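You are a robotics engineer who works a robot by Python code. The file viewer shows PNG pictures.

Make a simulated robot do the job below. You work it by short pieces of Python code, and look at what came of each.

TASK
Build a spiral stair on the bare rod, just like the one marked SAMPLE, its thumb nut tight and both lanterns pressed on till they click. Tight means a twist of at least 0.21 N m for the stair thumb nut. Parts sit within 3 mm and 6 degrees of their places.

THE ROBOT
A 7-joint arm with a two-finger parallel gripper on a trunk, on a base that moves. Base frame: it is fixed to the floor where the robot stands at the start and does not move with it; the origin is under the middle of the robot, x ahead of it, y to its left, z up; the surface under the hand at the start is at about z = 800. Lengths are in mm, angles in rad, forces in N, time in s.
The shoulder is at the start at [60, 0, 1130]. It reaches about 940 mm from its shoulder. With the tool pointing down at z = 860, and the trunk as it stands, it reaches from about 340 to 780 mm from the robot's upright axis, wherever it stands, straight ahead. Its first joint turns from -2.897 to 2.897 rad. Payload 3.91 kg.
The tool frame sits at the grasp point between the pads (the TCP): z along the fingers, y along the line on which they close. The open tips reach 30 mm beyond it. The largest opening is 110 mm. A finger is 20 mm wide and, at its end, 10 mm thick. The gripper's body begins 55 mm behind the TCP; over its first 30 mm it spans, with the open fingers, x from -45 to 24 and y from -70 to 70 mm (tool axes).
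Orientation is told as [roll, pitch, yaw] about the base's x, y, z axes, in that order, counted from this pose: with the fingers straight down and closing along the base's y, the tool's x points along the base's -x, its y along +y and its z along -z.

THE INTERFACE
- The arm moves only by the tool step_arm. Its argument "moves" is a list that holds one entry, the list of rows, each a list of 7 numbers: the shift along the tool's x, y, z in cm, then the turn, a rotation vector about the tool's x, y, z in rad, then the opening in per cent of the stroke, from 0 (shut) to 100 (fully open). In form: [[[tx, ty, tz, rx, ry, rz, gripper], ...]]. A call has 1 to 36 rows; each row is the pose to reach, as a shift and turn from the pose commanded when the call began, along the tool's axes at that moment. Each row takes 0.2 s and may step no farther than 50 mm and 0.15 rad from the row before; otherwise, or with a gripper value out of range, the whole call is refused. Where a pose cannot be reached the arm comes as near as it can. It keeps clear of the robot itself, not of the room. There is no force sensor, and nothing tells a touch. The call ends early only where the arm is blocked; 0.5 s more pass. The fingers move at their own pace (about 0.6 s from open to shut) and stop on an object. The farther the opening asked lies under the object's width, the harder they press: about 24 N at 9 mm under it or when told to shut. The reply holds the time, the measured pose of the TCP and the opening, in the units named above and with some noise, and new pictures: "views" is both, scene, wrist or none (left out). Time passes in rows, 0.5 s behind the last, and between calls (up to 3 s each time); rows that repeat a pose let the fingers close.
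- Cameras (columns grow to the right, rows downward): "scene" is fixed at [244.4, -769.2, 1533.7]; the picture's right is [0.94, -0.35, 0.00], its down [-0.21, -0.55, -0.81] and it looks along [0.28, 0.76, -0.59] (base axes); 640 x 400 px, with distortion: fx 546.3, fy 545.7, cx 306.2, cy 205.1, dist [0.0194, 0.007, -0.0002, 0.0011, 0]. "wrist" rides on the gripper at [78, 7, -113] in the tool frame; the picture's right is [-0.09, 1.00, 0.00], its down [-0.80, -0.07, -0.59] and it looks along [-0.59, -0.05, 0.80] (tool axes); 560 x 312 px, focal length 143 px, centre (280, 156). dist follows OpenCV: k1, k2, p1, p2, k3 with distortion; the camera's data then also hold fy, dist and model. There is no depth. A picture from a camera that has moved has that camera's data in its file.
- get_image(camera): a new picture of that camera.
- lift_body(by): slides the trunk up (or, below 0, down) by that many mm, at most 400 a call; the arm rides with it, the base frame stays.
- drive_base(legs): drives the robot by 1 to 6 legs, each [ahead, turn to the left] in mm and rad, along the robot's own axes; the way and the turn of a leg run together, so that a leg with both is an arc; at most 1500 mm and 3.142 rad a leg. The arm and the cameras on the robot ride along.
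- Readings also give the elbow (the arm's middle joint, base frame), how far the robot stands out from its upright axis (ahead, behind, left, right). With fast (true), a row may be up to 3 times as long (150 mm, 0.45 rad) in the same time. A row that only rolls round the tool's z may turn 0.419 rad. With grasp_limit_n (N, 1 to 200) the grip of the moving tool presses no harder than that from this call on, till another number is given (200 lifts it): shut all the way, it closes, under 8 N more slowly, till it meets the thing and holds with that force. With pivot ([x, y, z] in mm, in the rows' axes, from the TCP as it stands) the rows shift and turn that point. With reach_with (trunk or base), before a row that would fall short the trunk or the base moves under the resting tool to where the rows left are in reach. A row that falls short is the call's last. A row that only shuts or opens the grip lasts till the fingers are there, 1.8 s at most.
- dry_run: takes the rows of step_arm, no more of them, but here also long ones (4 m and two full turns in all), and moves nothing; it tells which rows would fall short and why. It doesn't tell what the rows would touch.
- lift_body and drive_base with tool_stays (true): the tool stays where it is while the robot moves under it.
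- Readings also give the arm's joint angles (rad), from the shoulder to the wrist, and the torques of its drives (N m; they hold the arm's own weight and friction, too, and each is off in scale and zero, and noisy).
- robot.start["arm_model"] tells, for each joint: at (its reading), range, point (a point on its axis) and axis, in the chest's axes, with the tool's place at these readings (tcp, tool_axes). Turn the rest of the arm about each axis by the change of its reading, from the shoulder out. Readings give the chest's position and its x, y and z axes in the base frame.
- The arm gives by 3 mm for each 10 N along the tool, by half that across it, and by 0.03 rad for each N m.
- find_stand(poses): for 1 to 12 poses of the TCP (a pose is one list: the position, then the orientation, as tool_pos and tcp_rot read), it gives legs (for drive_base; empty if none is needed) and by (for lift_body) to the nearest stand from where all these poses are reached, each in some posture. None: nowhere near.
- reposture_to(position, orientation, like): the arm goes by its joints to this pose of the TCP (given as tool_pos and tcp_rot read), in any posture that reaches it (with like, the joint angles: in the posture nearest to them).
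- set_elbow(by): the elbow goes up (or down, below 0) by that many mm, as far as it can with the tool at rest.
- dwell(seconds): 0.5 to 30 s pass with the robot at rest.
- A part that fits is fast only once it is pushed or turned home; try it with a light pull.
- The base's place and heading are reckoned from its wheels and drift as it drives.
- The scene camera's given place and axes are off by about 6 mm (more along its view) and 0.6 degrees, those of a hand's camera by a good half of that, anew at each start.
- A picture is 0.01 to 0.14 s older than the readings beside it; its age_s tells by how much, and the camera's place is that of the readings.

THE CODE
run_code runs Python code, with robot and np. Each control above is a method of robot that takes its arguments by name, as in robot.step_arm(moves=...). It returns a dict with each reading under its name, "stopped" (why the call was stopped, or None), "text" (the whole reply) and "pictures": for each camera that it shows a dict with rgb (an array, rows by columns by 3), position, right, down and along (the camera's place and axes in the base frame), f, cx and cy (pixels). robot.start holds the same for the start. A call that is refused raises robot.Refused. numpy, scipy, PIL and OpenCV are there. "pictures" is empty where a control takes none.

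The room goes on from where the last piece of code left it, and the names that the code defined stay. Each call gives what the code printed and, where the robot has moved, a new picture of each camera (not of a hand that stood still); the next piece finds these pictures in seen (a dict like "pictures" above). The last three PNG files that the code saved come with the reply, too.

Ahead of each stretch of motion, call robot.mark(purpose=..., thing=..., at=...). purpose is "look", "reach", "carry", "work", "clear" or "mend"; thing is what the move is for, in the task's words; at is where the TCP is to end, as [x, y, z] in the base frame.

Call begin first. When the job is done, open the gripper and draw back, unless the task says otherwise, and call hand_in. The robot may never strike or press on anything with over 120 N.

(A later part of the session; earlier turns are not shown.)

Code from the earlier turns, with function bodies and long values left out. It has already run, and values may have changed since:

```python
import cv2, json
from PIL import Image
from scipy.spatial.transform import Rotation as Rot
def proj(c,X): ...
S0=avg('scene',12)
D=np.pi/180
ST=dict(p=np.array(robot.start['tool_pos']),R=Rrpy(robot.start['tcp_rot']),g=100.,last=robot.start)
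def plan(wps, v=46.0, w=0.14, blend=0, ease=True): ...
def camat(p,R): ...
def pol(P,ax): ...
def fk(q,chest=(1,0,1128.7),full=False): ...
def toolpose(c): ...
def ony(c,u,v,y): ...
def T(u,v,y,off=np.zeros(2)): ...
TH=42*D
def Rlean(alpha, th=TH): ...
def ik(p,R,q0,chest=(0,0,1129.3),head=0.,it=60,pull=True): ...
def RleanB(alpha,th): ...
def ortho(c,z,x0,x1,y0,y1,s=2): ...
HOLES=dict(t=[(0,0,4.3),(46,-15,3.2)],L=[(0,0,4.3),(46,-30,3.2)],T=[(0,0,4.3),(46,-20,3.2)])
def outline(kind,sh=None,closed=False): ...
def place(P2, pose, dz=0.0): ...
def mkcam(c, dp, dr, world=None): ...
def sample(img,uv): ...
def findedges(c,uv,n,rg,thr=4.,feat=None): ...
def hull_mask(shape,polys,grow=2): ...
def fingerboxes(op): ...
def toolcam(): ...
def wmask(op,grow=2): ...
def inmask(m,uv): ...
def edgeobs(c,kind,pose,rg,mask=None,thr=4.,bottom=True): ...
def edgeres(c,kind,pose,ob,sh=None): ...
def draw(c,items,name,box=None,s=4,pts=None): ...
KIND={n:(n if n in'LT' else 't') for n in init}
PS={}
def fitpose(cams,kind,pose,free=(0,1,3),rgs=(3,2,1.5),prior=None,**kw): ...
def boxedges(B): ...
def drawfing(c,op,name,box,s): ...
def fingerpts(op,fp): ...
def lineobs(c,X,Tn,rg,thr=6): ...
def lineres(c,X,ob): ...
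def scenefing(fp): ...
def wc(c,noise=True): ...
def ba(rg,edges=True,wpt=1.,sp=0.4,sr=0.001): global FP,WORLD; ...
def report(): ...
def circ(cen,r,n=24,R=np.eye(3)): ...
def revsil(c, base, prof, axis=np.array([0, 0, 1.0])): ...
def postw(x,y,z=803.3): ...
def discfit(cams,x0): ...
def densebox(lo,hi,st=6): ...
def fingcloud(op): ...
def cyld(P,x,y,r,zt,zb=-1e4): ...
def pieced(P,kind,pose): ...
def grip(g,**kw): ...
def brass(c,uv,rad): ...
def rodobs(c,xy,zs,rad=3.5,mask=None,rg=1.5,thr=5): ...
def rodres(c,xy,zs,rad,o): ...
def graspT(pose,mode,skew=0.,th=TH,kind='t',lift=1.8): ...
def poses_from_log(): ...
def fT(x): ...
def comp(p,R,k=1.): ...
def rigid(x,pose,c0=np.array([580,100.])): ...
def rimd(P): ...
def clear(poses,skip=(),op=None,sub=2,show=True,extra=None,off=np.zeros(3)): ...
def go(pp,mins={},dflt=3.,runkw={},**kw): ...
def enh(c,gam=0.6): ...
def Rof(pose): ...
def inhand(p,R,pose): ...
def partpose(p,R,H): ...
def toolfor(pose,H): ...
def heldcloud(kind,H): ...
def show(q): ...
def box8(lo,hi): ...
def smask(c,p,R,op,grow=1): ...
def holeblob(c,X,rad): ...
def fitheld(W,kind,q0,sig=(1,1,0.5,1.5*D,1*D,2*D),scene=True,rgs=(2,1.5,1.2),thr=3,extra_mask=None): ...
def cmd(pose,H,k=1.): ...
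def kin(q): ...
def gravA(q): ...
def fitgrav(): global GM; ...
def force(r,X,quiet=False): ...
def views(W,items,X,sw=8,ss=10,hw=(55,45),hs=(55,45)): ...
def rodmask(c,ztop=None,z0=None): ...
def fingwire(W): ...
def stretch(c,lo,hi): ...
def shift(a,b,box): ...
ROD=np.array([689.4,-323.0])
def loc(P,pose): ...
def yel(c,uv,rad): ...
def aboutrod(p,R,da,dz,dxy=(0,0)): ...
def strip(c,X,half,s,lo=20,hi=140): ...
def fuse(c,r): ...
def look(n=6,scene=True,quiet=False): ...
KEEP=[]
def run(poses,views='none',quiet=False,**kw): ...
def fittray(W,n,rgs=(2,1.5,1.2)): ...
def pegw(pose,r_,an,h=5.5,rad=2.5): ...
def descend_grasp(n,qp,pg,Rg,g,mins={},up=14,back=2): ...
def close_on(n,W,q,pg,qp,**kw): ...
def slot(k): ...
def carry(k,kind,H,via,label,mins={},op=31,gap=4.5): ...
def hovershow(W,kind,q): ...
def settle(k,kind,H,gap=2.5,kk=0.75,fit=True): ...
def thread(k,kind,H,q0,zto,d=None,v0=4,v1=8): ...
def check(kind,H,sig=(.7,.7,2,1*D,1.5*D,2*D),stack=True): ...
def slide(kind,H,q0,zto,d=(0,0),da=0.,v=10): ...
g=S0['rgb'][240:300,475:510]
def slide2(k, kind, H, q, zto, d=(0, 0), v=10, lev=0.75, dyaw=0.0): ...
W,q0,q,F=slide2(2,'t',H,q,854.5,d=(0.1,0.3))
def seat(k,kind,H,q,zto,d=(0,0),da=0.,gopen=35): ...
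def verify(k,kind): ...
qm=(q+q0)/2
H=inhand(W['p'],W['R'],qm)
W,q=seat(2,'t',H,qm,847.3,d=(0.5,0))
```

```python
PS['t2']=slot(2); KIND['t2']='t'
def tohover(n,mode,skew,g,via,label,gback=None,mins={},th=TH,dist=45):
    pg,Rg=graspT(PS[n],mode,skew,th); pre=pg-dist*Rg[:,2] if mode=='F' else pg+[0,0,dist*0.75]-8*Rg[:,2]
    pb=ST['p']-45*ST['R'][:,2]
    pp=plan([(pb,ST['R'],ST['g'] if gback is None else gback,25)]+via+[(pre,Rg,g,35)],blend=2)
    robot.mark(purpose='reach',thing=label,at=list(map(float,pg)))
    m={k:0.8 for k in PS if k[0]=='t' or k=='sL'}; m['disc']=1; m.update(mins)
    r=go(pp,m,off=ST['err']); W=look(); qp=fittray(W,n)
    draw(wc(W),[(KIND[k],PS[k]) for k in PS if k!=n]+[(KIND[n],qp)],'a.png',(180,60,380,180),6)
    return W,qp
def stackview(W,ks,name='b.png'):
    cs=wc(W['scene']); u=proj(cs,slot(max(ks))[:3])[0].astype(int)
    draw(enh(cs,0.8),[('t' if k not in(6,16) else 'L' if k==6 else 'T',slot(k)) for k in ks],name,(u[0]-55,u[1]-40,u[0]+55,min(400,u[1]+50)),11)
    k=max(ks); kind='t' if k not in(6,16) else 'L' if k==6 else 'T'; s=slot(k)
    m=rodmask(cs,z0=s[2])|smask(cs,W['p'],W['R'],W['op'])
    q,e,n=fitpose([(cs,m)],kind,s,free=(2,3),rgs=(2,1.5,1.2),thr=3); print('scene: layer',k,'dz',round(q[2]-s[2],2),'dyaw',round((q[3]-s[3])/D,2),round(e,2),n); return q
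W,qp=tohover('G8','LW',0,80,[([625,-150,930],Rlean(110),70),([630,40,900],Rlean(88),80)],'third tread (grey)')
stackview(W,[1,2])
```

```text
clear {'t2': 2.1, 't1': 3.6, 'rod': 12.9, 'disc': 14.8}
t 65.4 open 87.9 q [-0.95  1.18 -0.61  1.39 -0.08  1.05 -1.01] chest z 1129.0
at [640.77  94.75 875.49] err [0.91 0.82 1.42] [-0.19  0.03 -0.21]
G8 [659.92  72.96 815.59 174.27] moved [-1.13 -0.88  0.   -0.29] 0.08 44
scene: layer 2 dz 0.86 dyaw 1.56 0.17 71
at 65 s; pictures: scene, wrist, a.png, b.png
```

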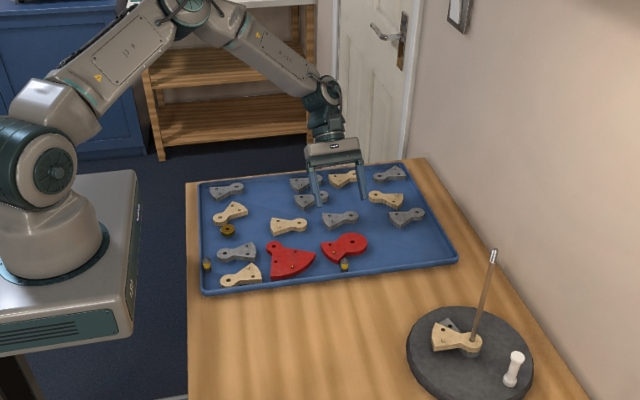

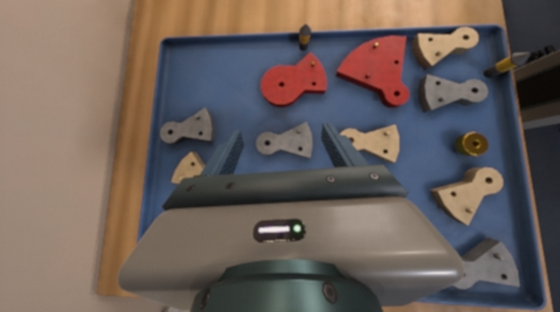

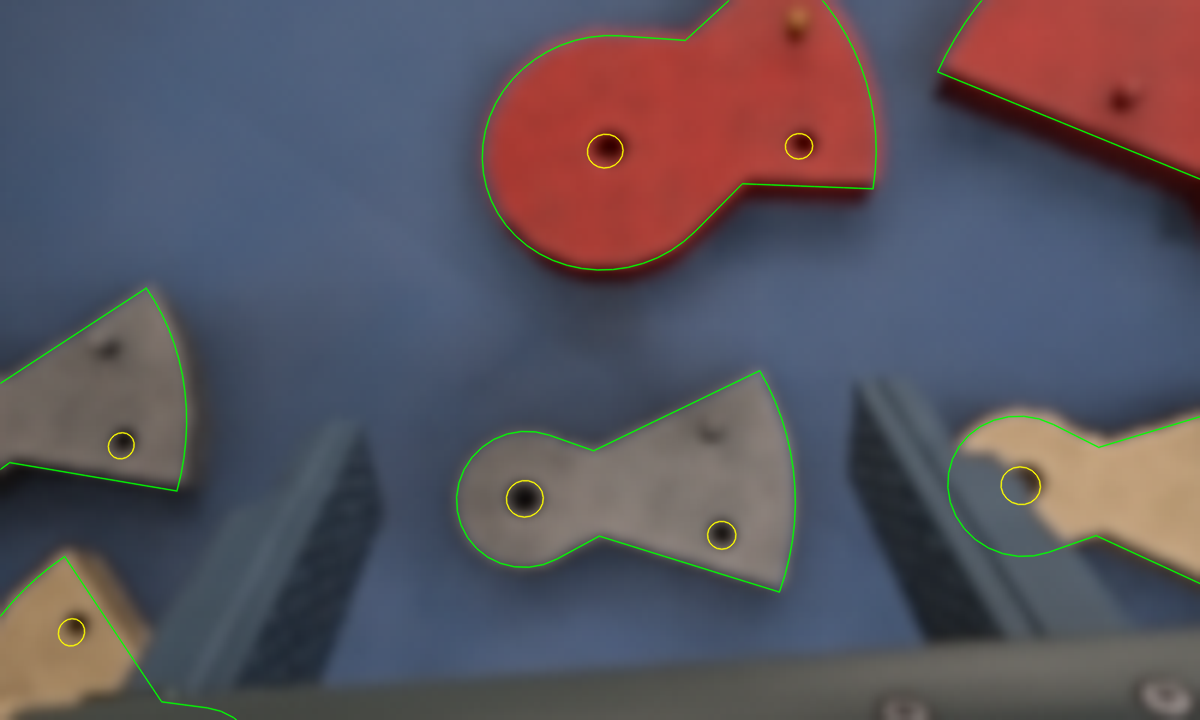

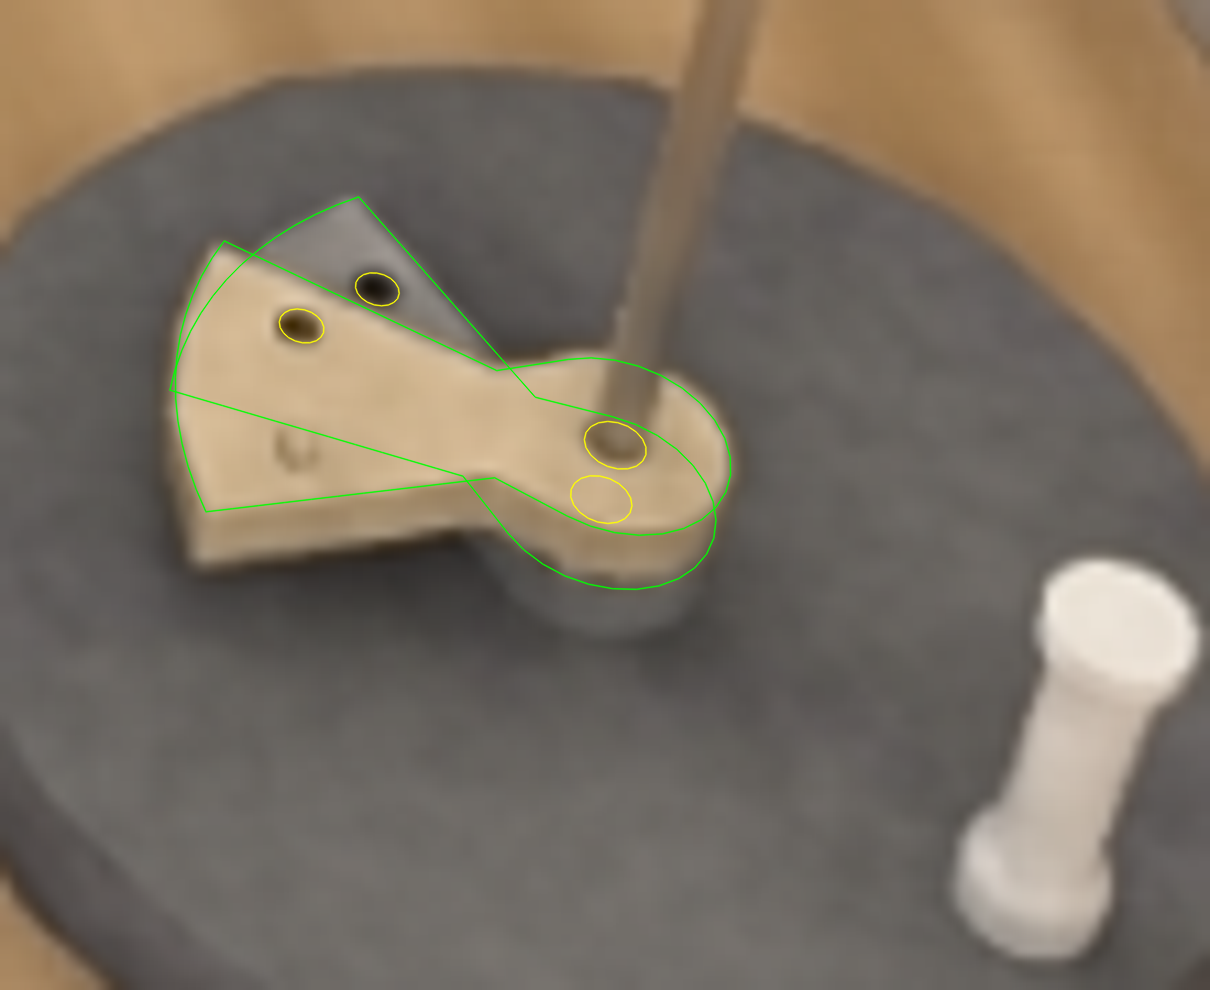

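```python
def fitlayer(k,Ws,wrist=False):
    kind='t' if k not in(6,16) else 'L' if k==6 else 'T'; s=slot(k); cams=[]
    for W in Ws:
        cs=wc(W['scene']); cams.append((cs,rodmask(cs,z0=s[2])|smask(cs,W['p'],W['R'],W['op'])))
    q,e,n=fitpose(cams,kind,s,free=(0,1,3),rgs=(2,1.5,1.2),thr=3); pr,pa=dict(t=(46,15),L=(46,30),T=(52,12))[kind]
    peg=place(np.array([[pr*np.cos(pa*D),pr*np.sin(pa*D)]]),q)[0]; d=peg[:2]-ROD; dev=(np.arctan2(d[1],d[0])-s[3]-pa*D+np.pi)%(2*np.pi)-np.pi
    print('layer',k,'hub off',(q[:2]-ROD).round(2),'dyaw',round((q[3]-s[3])/D,2),'peg r',np.hypot(*d).round(2),'peg dev',round(dev/D,2),round(e,2),n); return q,dev
PS['t2'],dev=fitlayer(2,[W])
pg,Rg=graspT(qp,'LW')
W,q=descend_grasp('G8',qp,pg,Rg,79)
if abs(W['p']-pg).max()<2.5:
    W,q,H=close_on('G8',W,q,pg,qp); views(W,[('t',q)],place(np.array([[23.,0]]),q)[0],hw=(62,45))
```

```text
layer 2 hub off [0.39 0.74] dyaw 1.66 peg r 45.86 peg dev 0.63 0.16 71
clear {'floor': 1.7, 'G8': 4.6, 'B10': 19.3}
t 66.7 open 87.8 q [-0.93  1.25 -0.58  1.38 -0.07  0.99 -0.98] chest z 1129.0
at [637.56  88.37 834.63] err [0.18 1.36 1.67] [ 0.   -0.11  0.02]
off target [-0.74  0.54  0.25]
G8 [660.46  73.34 815.59 174.62] moved [0.54 0.39 0.   0.35] 0.14 41
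centre by [ 1.28 -0.12 -0.25]
t 67.8 open 75.7 q [-0.93  1.25 -0.58  1.37 -0.08  1.   -0.98] chest z 1129.0
at [639.89  88.29 834.72] err [1.23 1.41 2.01] [-0.06  0.06  0.02]
fit [661.29  73.3  815.66 174.71   0.02  -0.02] d [ 0.84 -0.04  0.07  0.08  0.02 -0.02] sd [0.15 0.14 0.19 0.24 0.2  0.2 ] [30] 0.41
H [ -3.18 -22.76  22.82] corner z 805.7
at 68 s; pictures: scene, wrist, a.png, b.png
```

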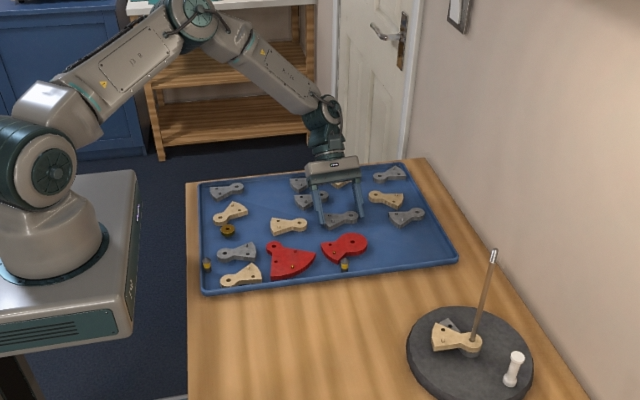

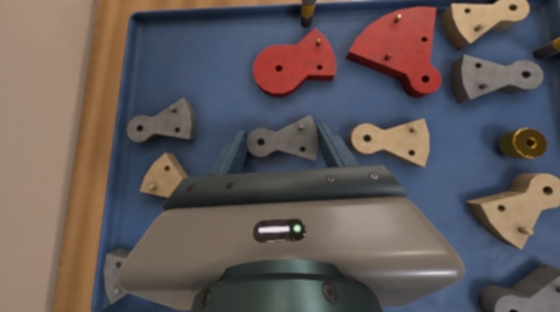

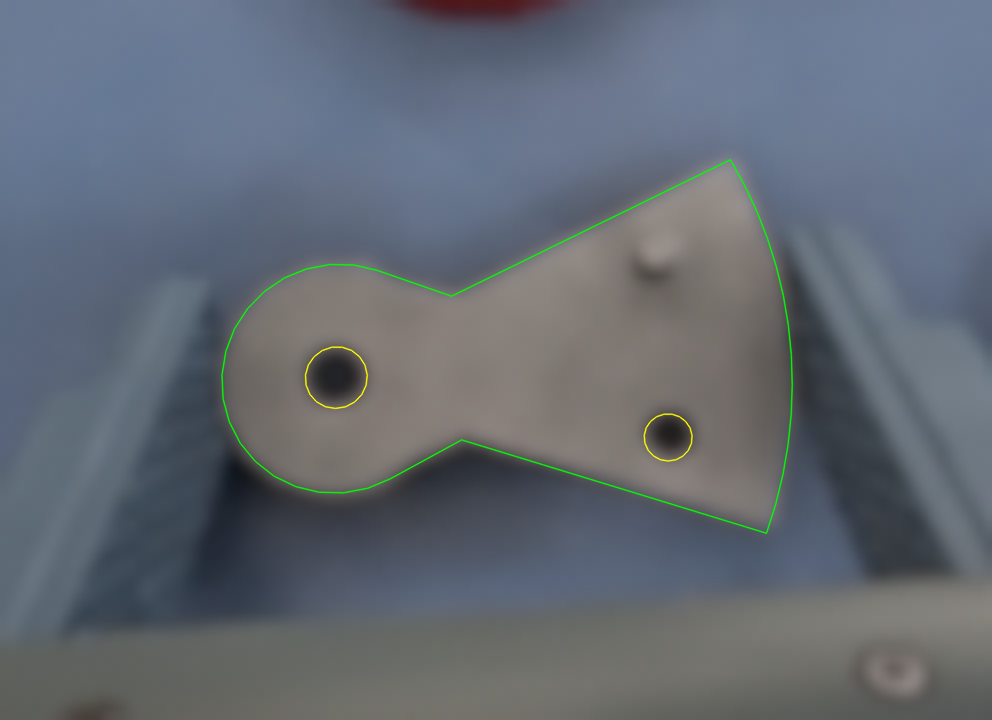

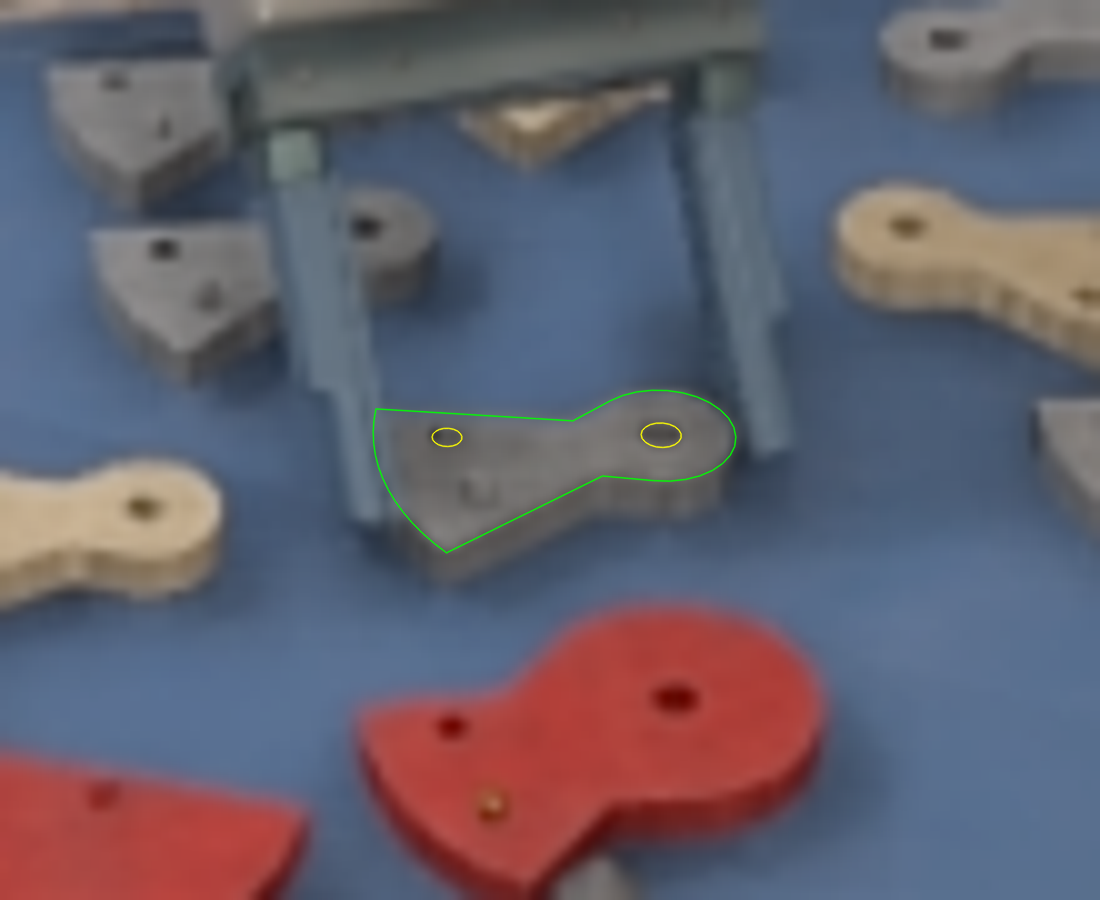

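```python
del PS['G8']; EH=np.array([-0.2,0.3,0.8])
W,q0=carry(3,'t',H,[([645,10,960],ST['R'],0),([660,-200,1075],ST['R'],0)],'third tread (grey)',op=76)
q,obs=fitheld(W,'t',q0,sig=(.6,.6,.5,.7*D,1*D,1.5*D)); print('off rod',(q0[:2]-ROD).round(2)); hovershow(W,'t',q)
```

```text
held-rod 20.5 rows 16
clear {'floor': 3.1, 'rod': 12.8}
t 71.3 open 75.7 q [-0.34  0.86 -0.74  1.43 -0.23  0.83 -1.66] chest z 1129.3
at [ 668.66 -307.24 1070.11] err [0.72 1.45 0.27] [ 0.1  -0.11  0.07]
by H [ 690.37 -321.79 1050.99  175.77   -0.11    0.1 ]
fit [ 690.58 -321.48 1051.46  175.41    0.5     0.12] d [ 0.21  0.32  0.47 -0.36  0.6   0.01] sd [0.14 0.13 0.2  0.21 0.54 0.38] [30, 67] 0.53
off rod [0.97 1.21]
at 71 s; pictures: scene, wrist, c.png, a.png, b.png
```

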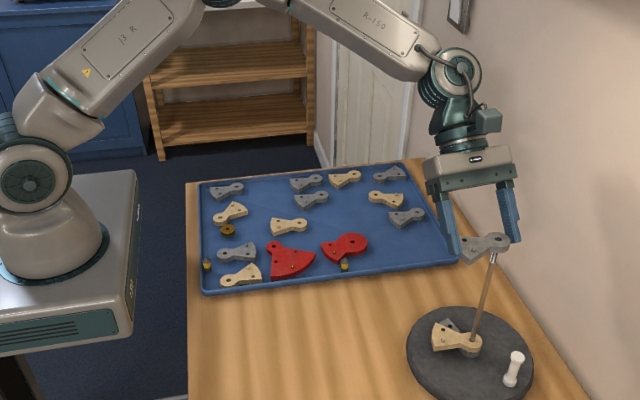

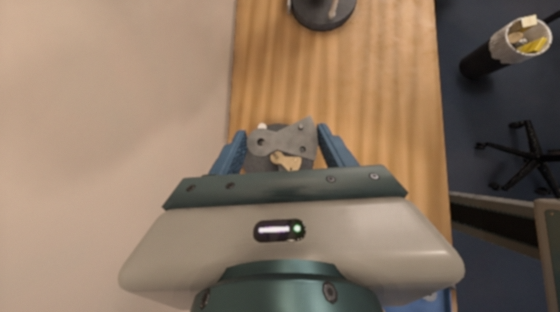

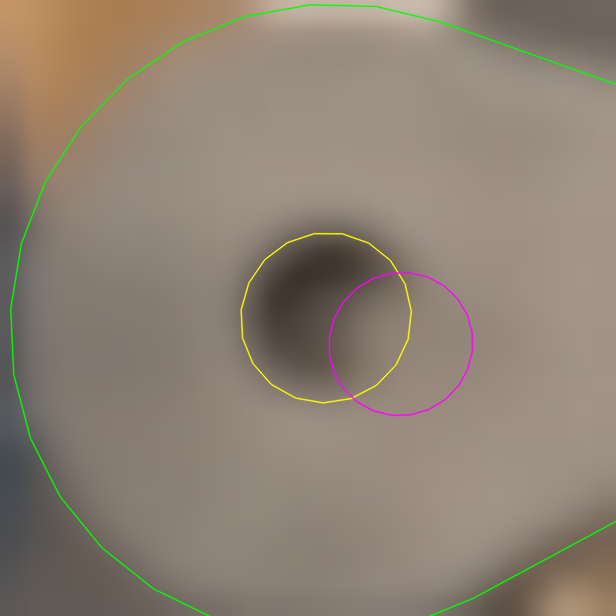

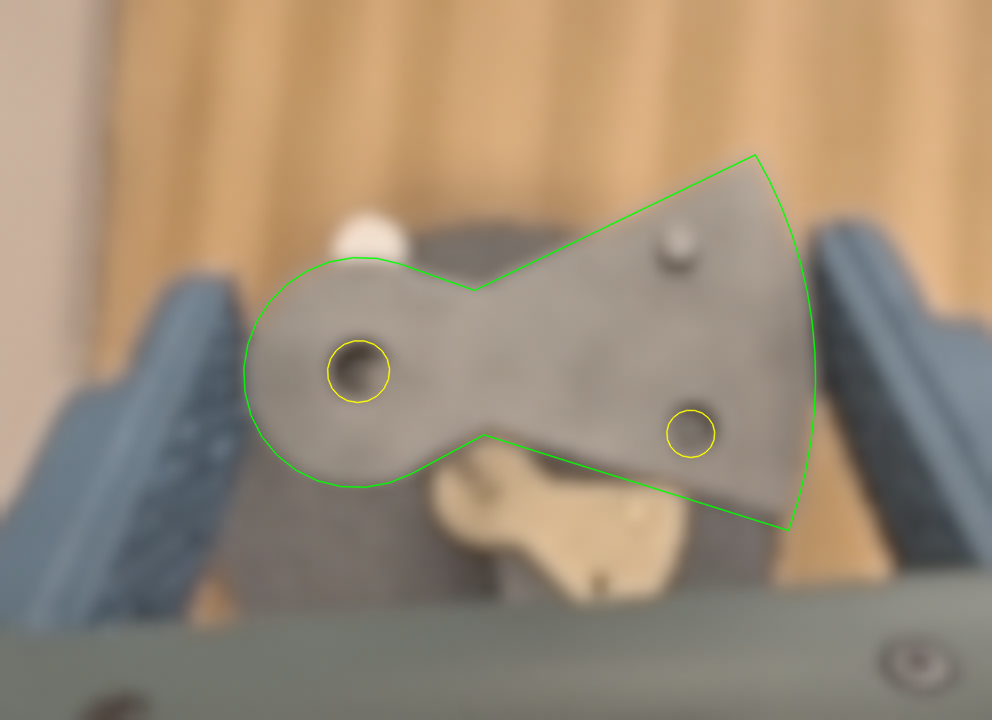

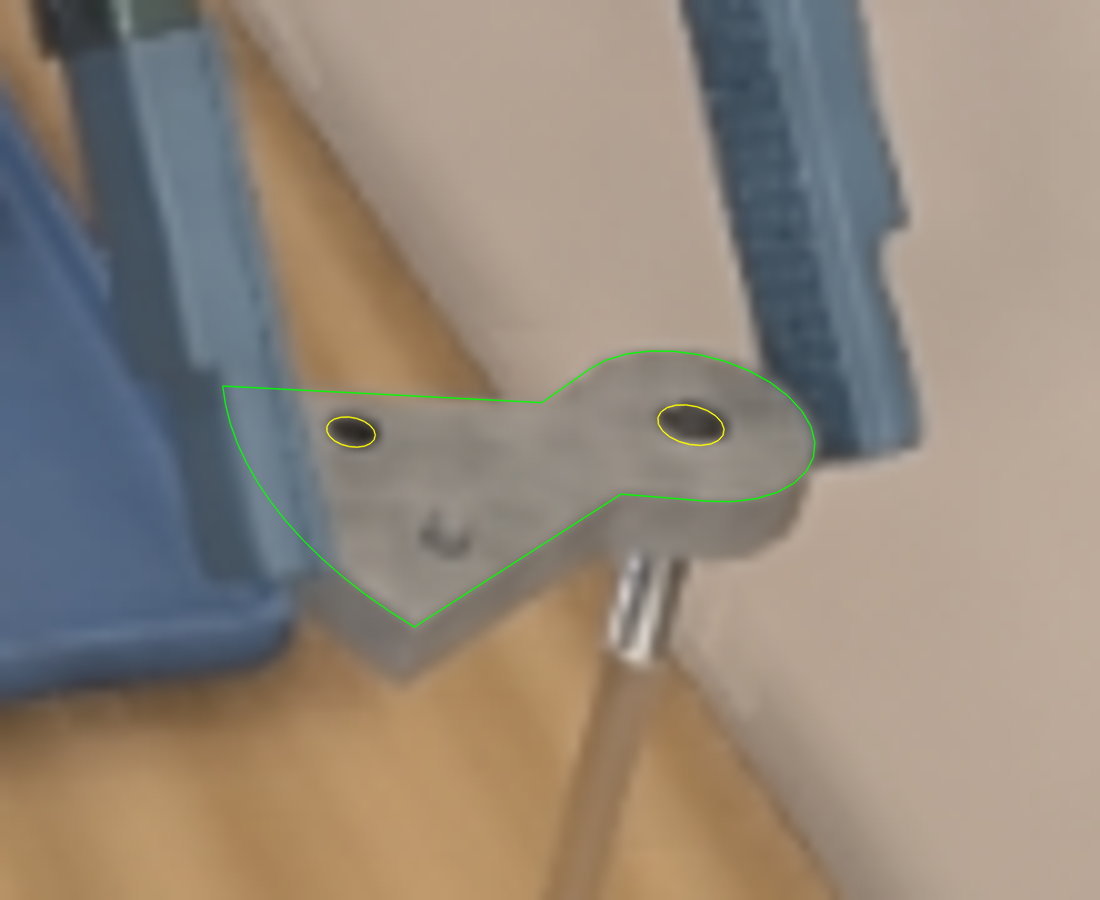

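```python
qm=(q+q0)/2; H=inhand(W['p'],W['R'],qm); d=ROD-qm[:2]
p=ST['p']+np.r_[d,0]; r=run([(p+[0,0,-2],ST['R'],0),(p+[0,0,-5],ST['R'],0),(p+[0,0,-8],ST['R'],0),(p+[0,0,-10],ST['R'],0)])
W,q0,q,F=check('t',H)
if F[2]<4 and abs(q[2]-q0[2])<1.5:
    r=run(plan([(ST['p']+[0,0,1027-q0[2]],ST['R'],0,4)],blend=0.5)); W,q0,q,F=check('t',H)
hovershow(W,'t',q0)
```

```text
t 72.4 open 75.7 q [-0.34  0.87 -0.74  1.44 -0.23  0.8  -1.65] chest z 1129.4
at [ 667.1  -309.32 1060.01] err [0.24 0.73 0.17] [ 0.15 -0.14  0.15]
by H [ 688.95 -323.67 1041.13  175.67    0.14    0.14] off rod [-0.45 -0.67]
F on hand [0.6 1.1 0. ] dtau [ 0.79  0.32 -0.4   0.26 -0.16  0.18  0.06]
fit [ 688.91 -323.63 1041.37  175.45    0.51    0.42] d [-0.04  0.04  0.25 -0.22  0.38  0.28] sd [0.15 0.14 0.22 0.22 0.65 0.45] [30, 64] 0.53
t 73.7 open 75.7 q [-0.34  0.89 -0.73  1.45 -0.23  0.78 -1.63] chest z 1129.4
at [ 666.62 -309.1  1046.93] err [-0.24  0.95  1.23] [ 0.13 -0.13  0.11]
by H [ 688.46 -323.47 1028.05  175.63    0.16    0.13] off rod [-0.94 -0.47]
F on hand [ 0.5 -0.1 -0.3] dtau [ 0.16  0.15 -0.14 -0.28 -0.02  0.15 -0.01]
fit [ 688.59 -323.64 1027.78  175.23   -0.01   -0.3 ] d [ 0.14 -0.16 -0.27 -0.41 -0.17 -0.43] sd [0.15 0.14 0.28 0.23 0.64 0.51] [30, 59] 0.6
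at 74 s; pictures: scene, wrist, c.png, a.png, b.png
```

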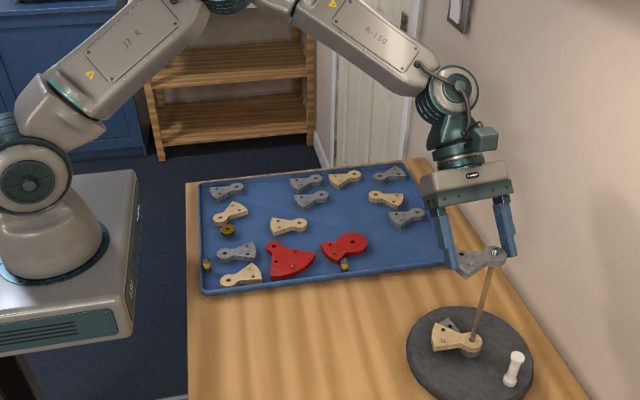

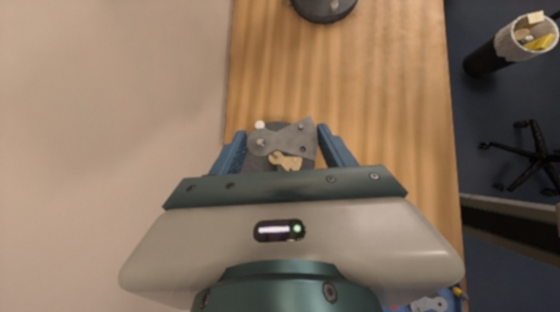

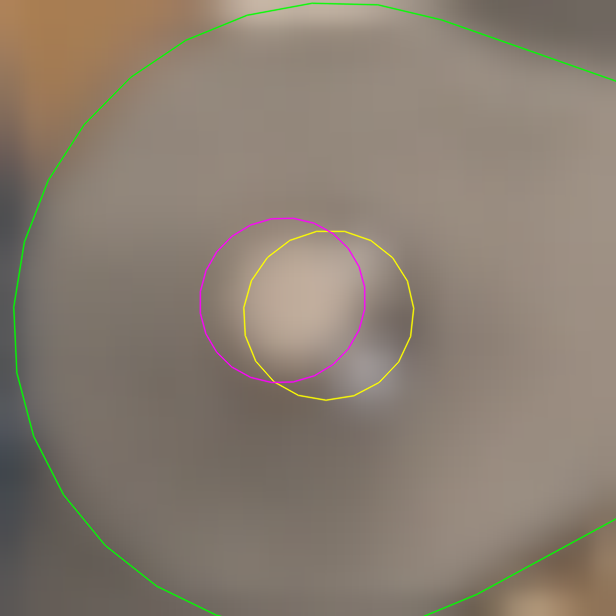

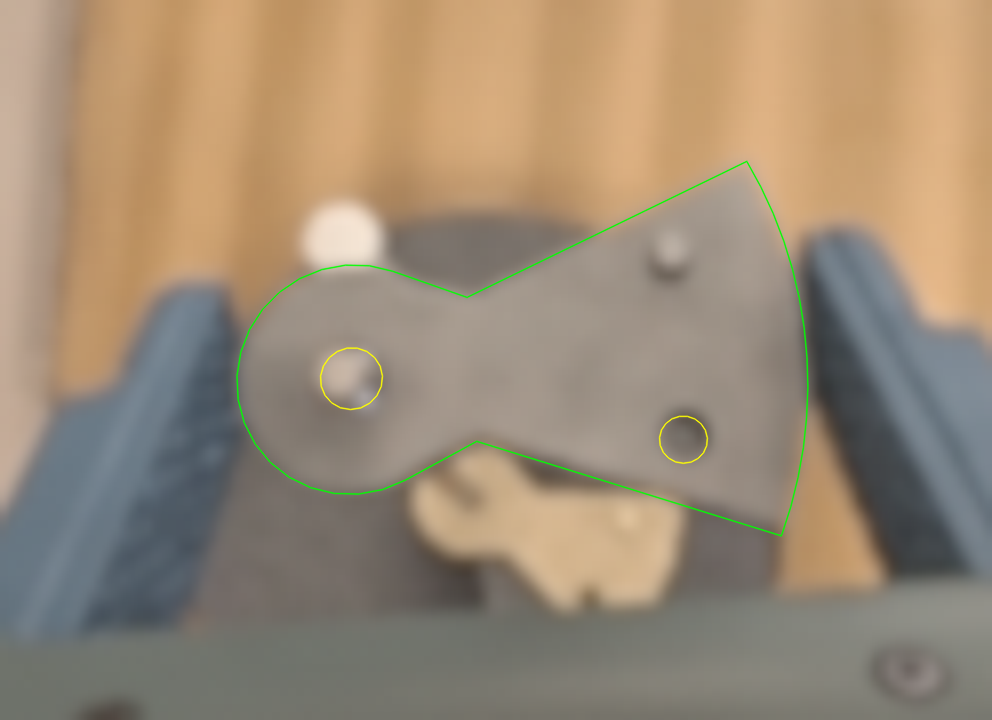

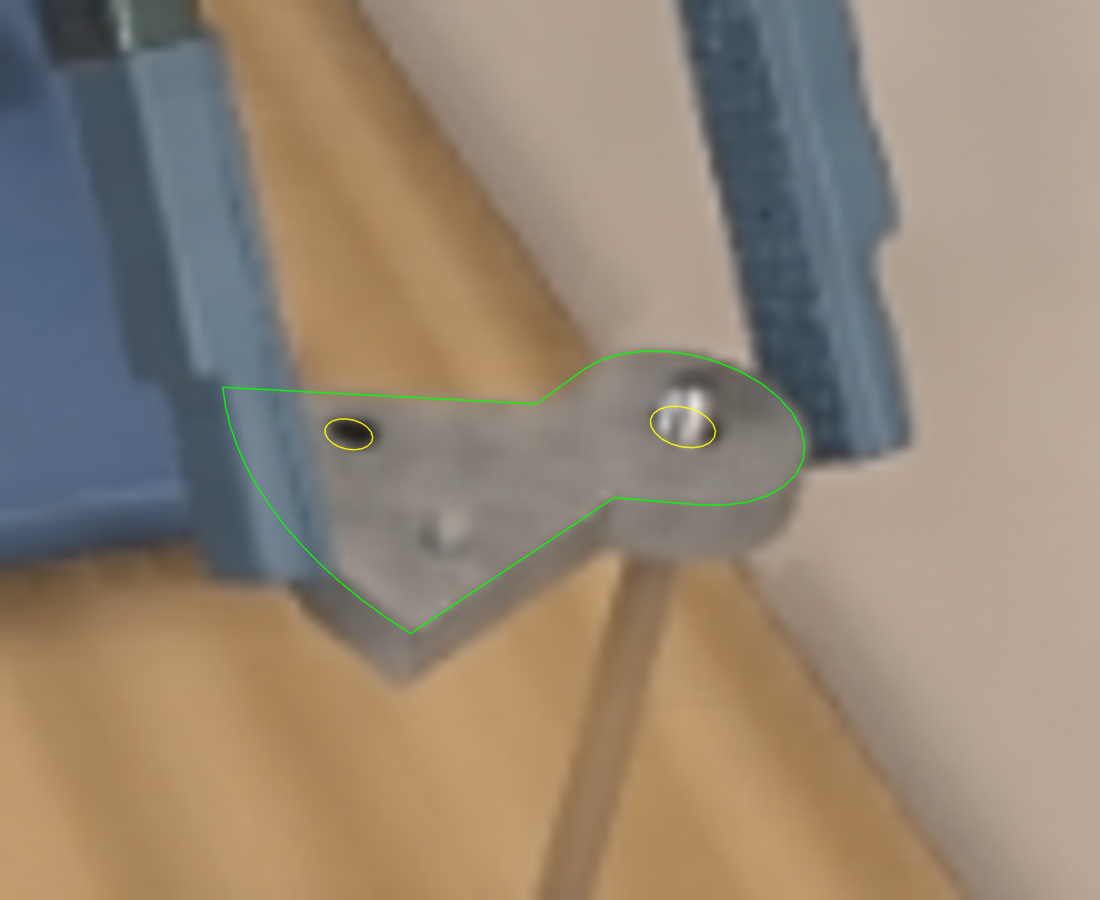

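```python
r=run(plan([(ST['p']+[0.3,0.1,-8.5],ST['R'],0,3)],blend=0.5)); W,q0,q,F=check('t',H)
if F[2]<4 and abs(q[2]-q0[2])<1.5:
    r=run(plan([(ST['p']+[0,0,-8],ST['R'],0,3)],blend=0.5)); W,q0,q,F=check('t',H)
hovershow(W,'t',q0)
```

```text
t 74.5 open 75.7 q [-0.34  0.9  -0.73  1.45 -0.23  0.77 -1.62] chest z 1129.2
at [ 667.47 -308.73 1042.69] err [0.31 1.22 5.49] [-0.08 -0.38  0.05]
by H [ 689.37 -323.19 1023.96  175.57    0.35    0.39] off rod [-0.03 -0.19]
F on hand [-0.1  0.3  6.9] dtau [-0.19  4.16  1.91  2.39  0.53  0.13 -0.08]
fit [ 689.3  -323.45 1023.7   175.12    0.84    0.2 ] d [-0.07 -0.26 -0.26 -0.44  0.49 -0.19] sd [0.17 0.14 0.28 0.23 0.66 0.52] [30, 60] 0.61
at 75 s; pictures: scene, wrist, c.png, a.png, b.png
```

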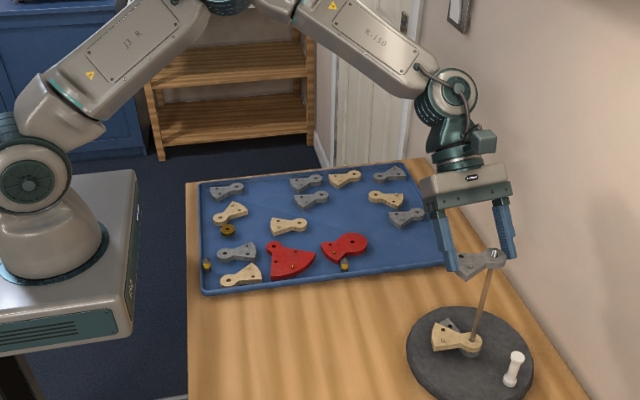

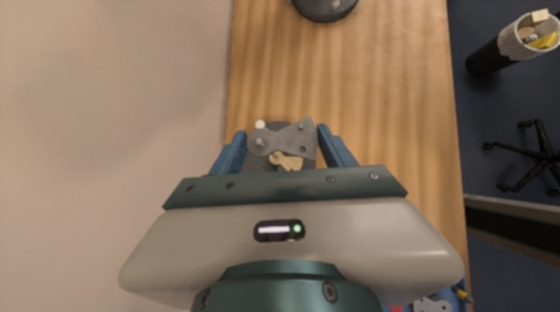

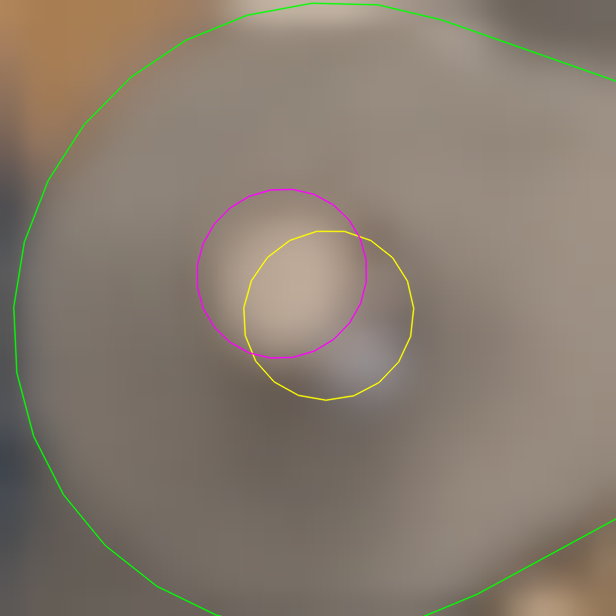

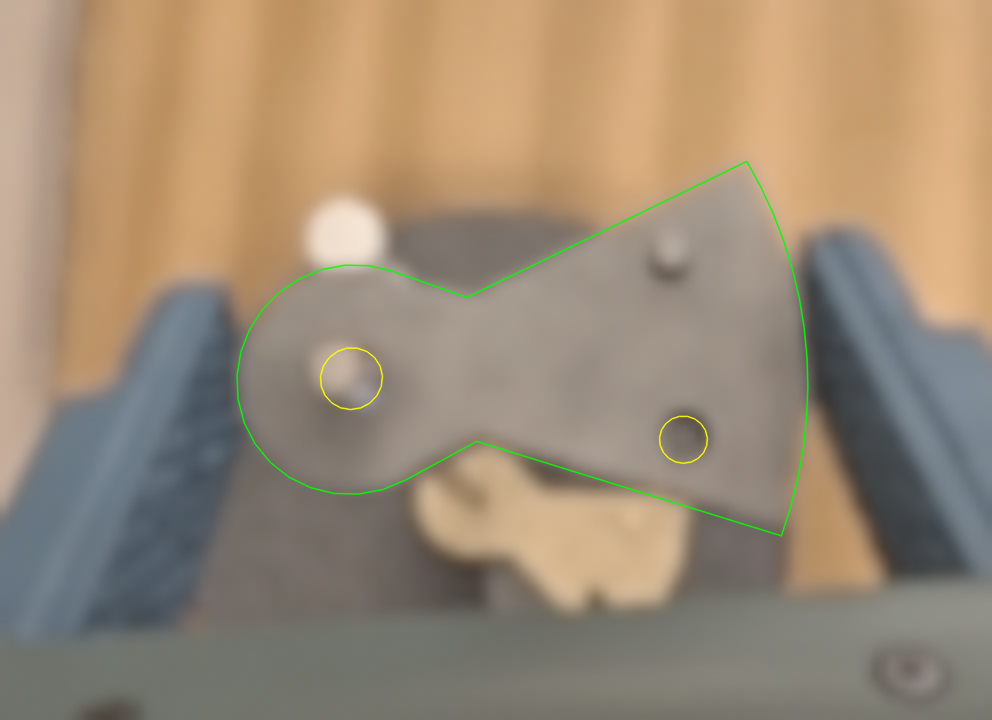

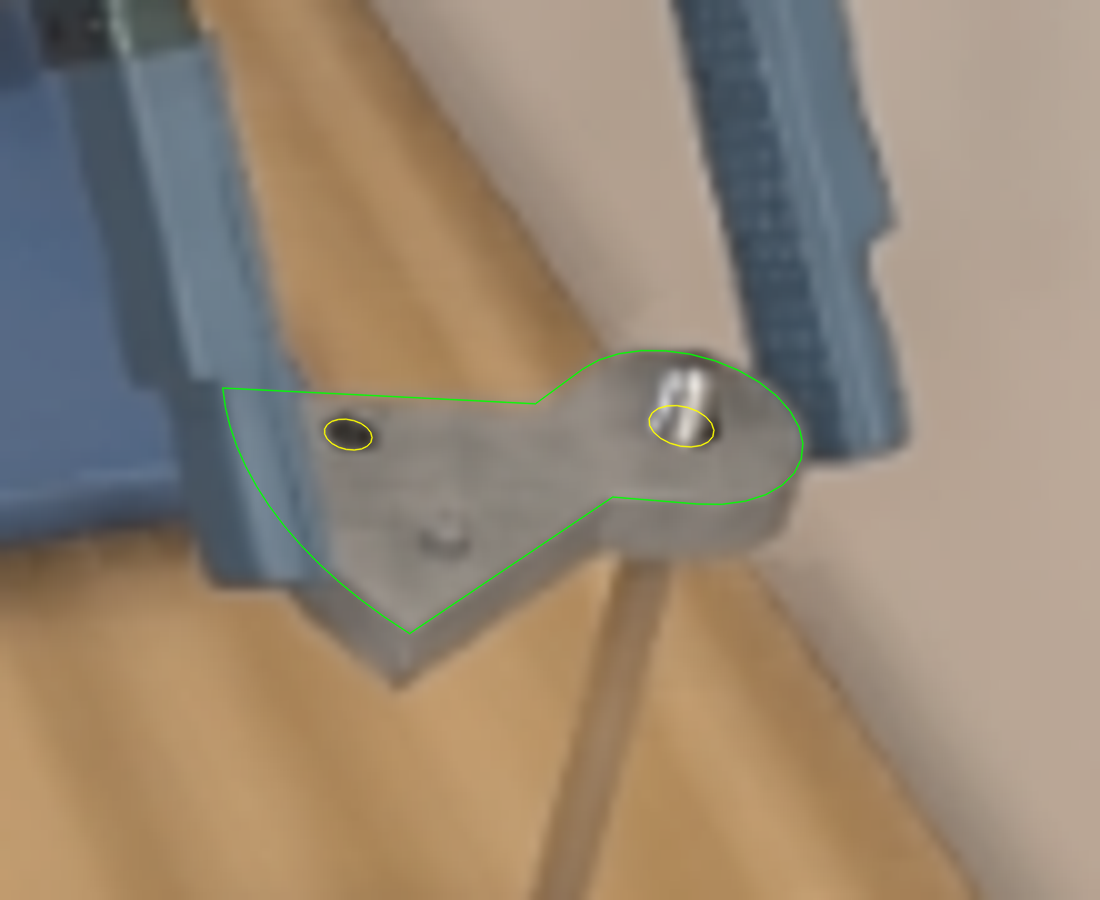

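```python
pc0=ST['p'].copy()
r=run([(pc0+[-0.2,0.3,1.5],ST['R'],0),(pc0+[-0.4,0.7,1.5],ST['R'],0)]); W,q0,q,F=check('t',H)
```

```text
t 75.2 open 75.7 q [-0.34  0.9  -0.73  1.45 -0.23  0.77 -1.62] chest z 1129.0
at [ 667.  -309.  1043.1] err [0.24 0.25 4.39] [-0.09 -0.56  0.07]
by H [ 688.97 -323.46 1024.44  175.59    0.35    0.57] off rod [-0.43 -0.46]
F on hand [ 2.5 -1.1  5.5] dtau [ 0.01  3.1   1.72  3.02  0.5   0.68 -0.11]
fit [ 689.01 -323.8  1024.29  175.05    0.91    0.79] d [ 0.04 -0.34 -0.15 -0.54  0.56  0.21] sd [0.16 0.14 0.29 0.23 0.66 0.53] [28, 59] 0.56
at 75 s; pictures: scene, wrist
```

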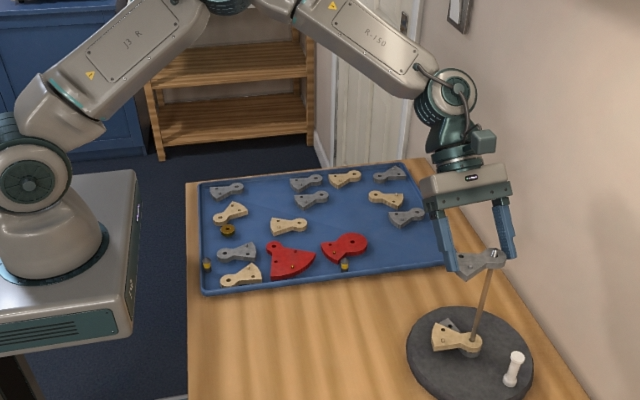

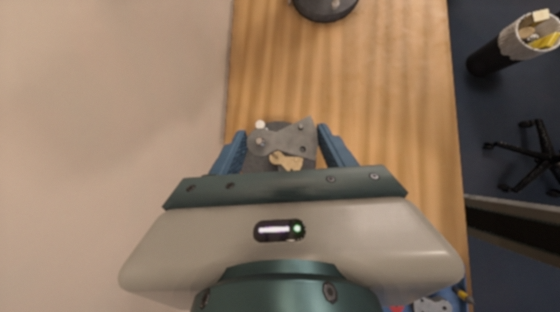

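```python
r=run([(pc0+[-0.1,0.3,2.2],ST['R'],0),(pc0+[0.3,-0.1,2.2],ST['R'],0),(pc0+[0.7,-0.5,2.2],ST['R'],0)]); W,q0,q,F=check('t',H)
```

```text
t 75.8 open 75.7 q [-0.34  0.9  -0.73  1.45 -0.23  0.77 -1.62] chest z 1129.0
at [ 667.4  -309.12 1043.06] err [-0.46  1.33  3.66] [-0.04 -0.48  0.08]
by H [ 689.35 -323.57 1024.36  175.6     0.31    0.49] off rod [-0.05 -0.57]
F on hand [ 0.4 -0.3  5.4] dtau [-0.07  2.73  1.74  2.04  0.51  0.21 -0.09]
fit [ 689.25 -323.78 1024.23  175.16    1.02    0.4 ] d [-0.1  -0.21 -0.13 -0.44  0.72 -0.09] sd [0.16 0.14 0.28 0.23 0.65 0.51] [30, 63] 0.59
at 76 s; pictures: scene, wrist
```

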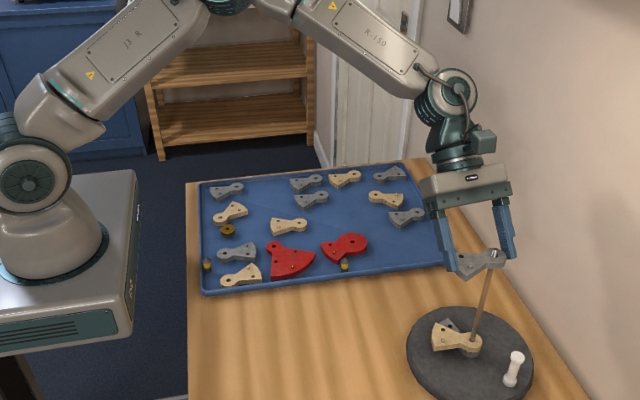

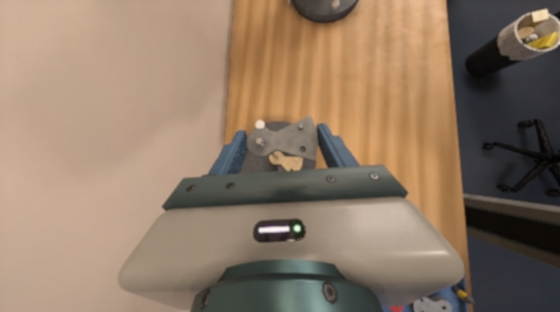

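```python
r=run([(pc0+[0.5,0.0,3.8],ST['R'],0),(pc0+[0.7,0.6,4.0],ST['R'],0),(pc0+[0.9,1.2,4.0],ST['R'],0),(pc0+[0.9,1.2,1.5],ST['R'],0)]); W,q0,q,F=check('t',H)
```

```text
t 76.8 open 75.7 q [-0.34  0.9  -0.73  1.45 -0.24  0.78 -1.62] chest z 1129.1
at [ 667.41 -308.39 1042.92] err [-0.66  0.36  4.22] [-0.03 -0.27 -0.  ]
by H [ 689.26 -322.86 1024.14  175.52    0.31    0.28] off rod [-0.14  0.14]
F on hand [-0.2 -1.3  5.3] dtau [-1.21  3.3   2.1   1.79  0.57  0.08 -0.08]
fit [ 689.27 -323.16 1023.55  175.12    0.6    -0.06] d [ 0.01 -0.3  -0.59 -0.39  0.3  -0.34] sd [0.16 0.14 0.28 0.23 0.68 0.53] [30, 60] 0.61
at 77 s; pictures: scene, wrist
```

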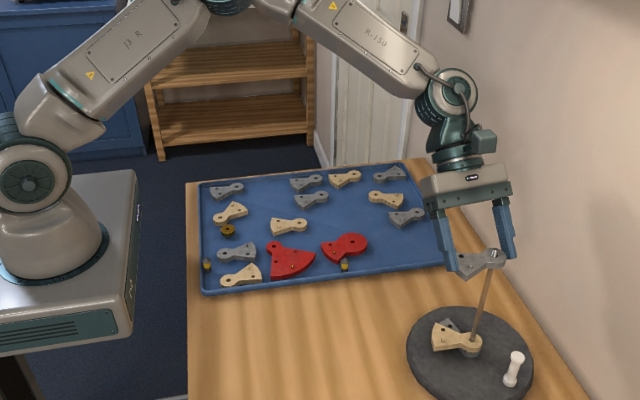

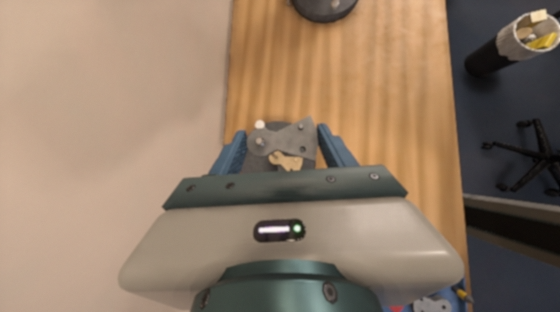

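```python
Ks=KEEP[-6:]
ims=[]
for Wk in Ks:
    g=Wk['rgb'][130:154,248:272]; ims.append(cv2.resize(np.clip((g-70)/(200-70),0,1)*255,None,fx=18,fy=18,interpolation=cv2.INTER_CUBIC).clip(0,255))
Image.fromarray(np.vstack([np.hstack(ims[:3]),np.hstack(ims[3:])]).astype(np.uint8)).save('a.png')
for Wk in Ks[2:]:
    print('tip',shift(Ks[2],Wk,(254,135,267,148)),'tread',shift(Ks[2],Wk,(285,118,312,155)),'stack',shift(Ks[2],Wk,(268,154,300,168)),'scene tread',shift(Ks[2]['scene'],Wk['scene'],(470,256,505,276)),'scene rod',shift(Ks[2]['scene'],Wk['scene'],(478,275,498,300)))
ims=[]
for Wk in Ks:
    g=Wk['scene']['rgb'][244:274,478:508]; ims.append(cv2.resize(np.clip((g-40)/(200-40),0,1)*255,None,fx=15,fy=15,interpolation=cv2.INTER_CUBIC).clip(0,255))
Image.fromarray(np.vstack([np.hstack(ims[:3]),np.hstack(ims[3:])]).astype(np.uint8)).save('b.png')
```

```text
tip (array([-0., -0.], dtype=float32), 1.0) tread (array([ 0., -0.], dtype=float32), 1.0) stack (array([ 0., -0.], dtype=float32), 1.0) scene tread (array([ 0., -0.], dtype=float32), 1.0) scene rod (array([0., 0.], dtype=float32), 1.0)
tip (array([-0.05, -0.  ], dtype=float32), 0.995) tread (array([ 0.  , -0.03], dtype=float32), 0.998) stack (array([0.12, 0.08], dtype=float32), 0.993) scene tread (array([0.  , 0.05], dtype=float32), 0.976) scene rod (array([0.  , 0.02], dtype=float32), 0.993)
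tip (array([ 0.04, -0.05], dtype=float32), 0.984) tread (array([-0.01, -0.03], dtype=float32), 0.998) stack (array([-0.02,  0.05], dtype=float32), 0.999) scene tread (array([-0.02,  0.05], dtype=float32), 0.981) scene rod (array([0.02, 0.02], dtype=float32), 0.993)
tip (array([-0.05, -0.04], dtype=float32), 0.993) tread (array([-0.03,  0.04], dtype=float32), 0.997) stack (array([-0.17,  0.06], dtype=float32), 0.996) scene tread (array([-0.  , -0.06], dtype=float32), 0.968) scene rod (array([ 0.01, -0.12], dtype=float32), 0.981)
at 77 s; pictures: a.png, b.png
```

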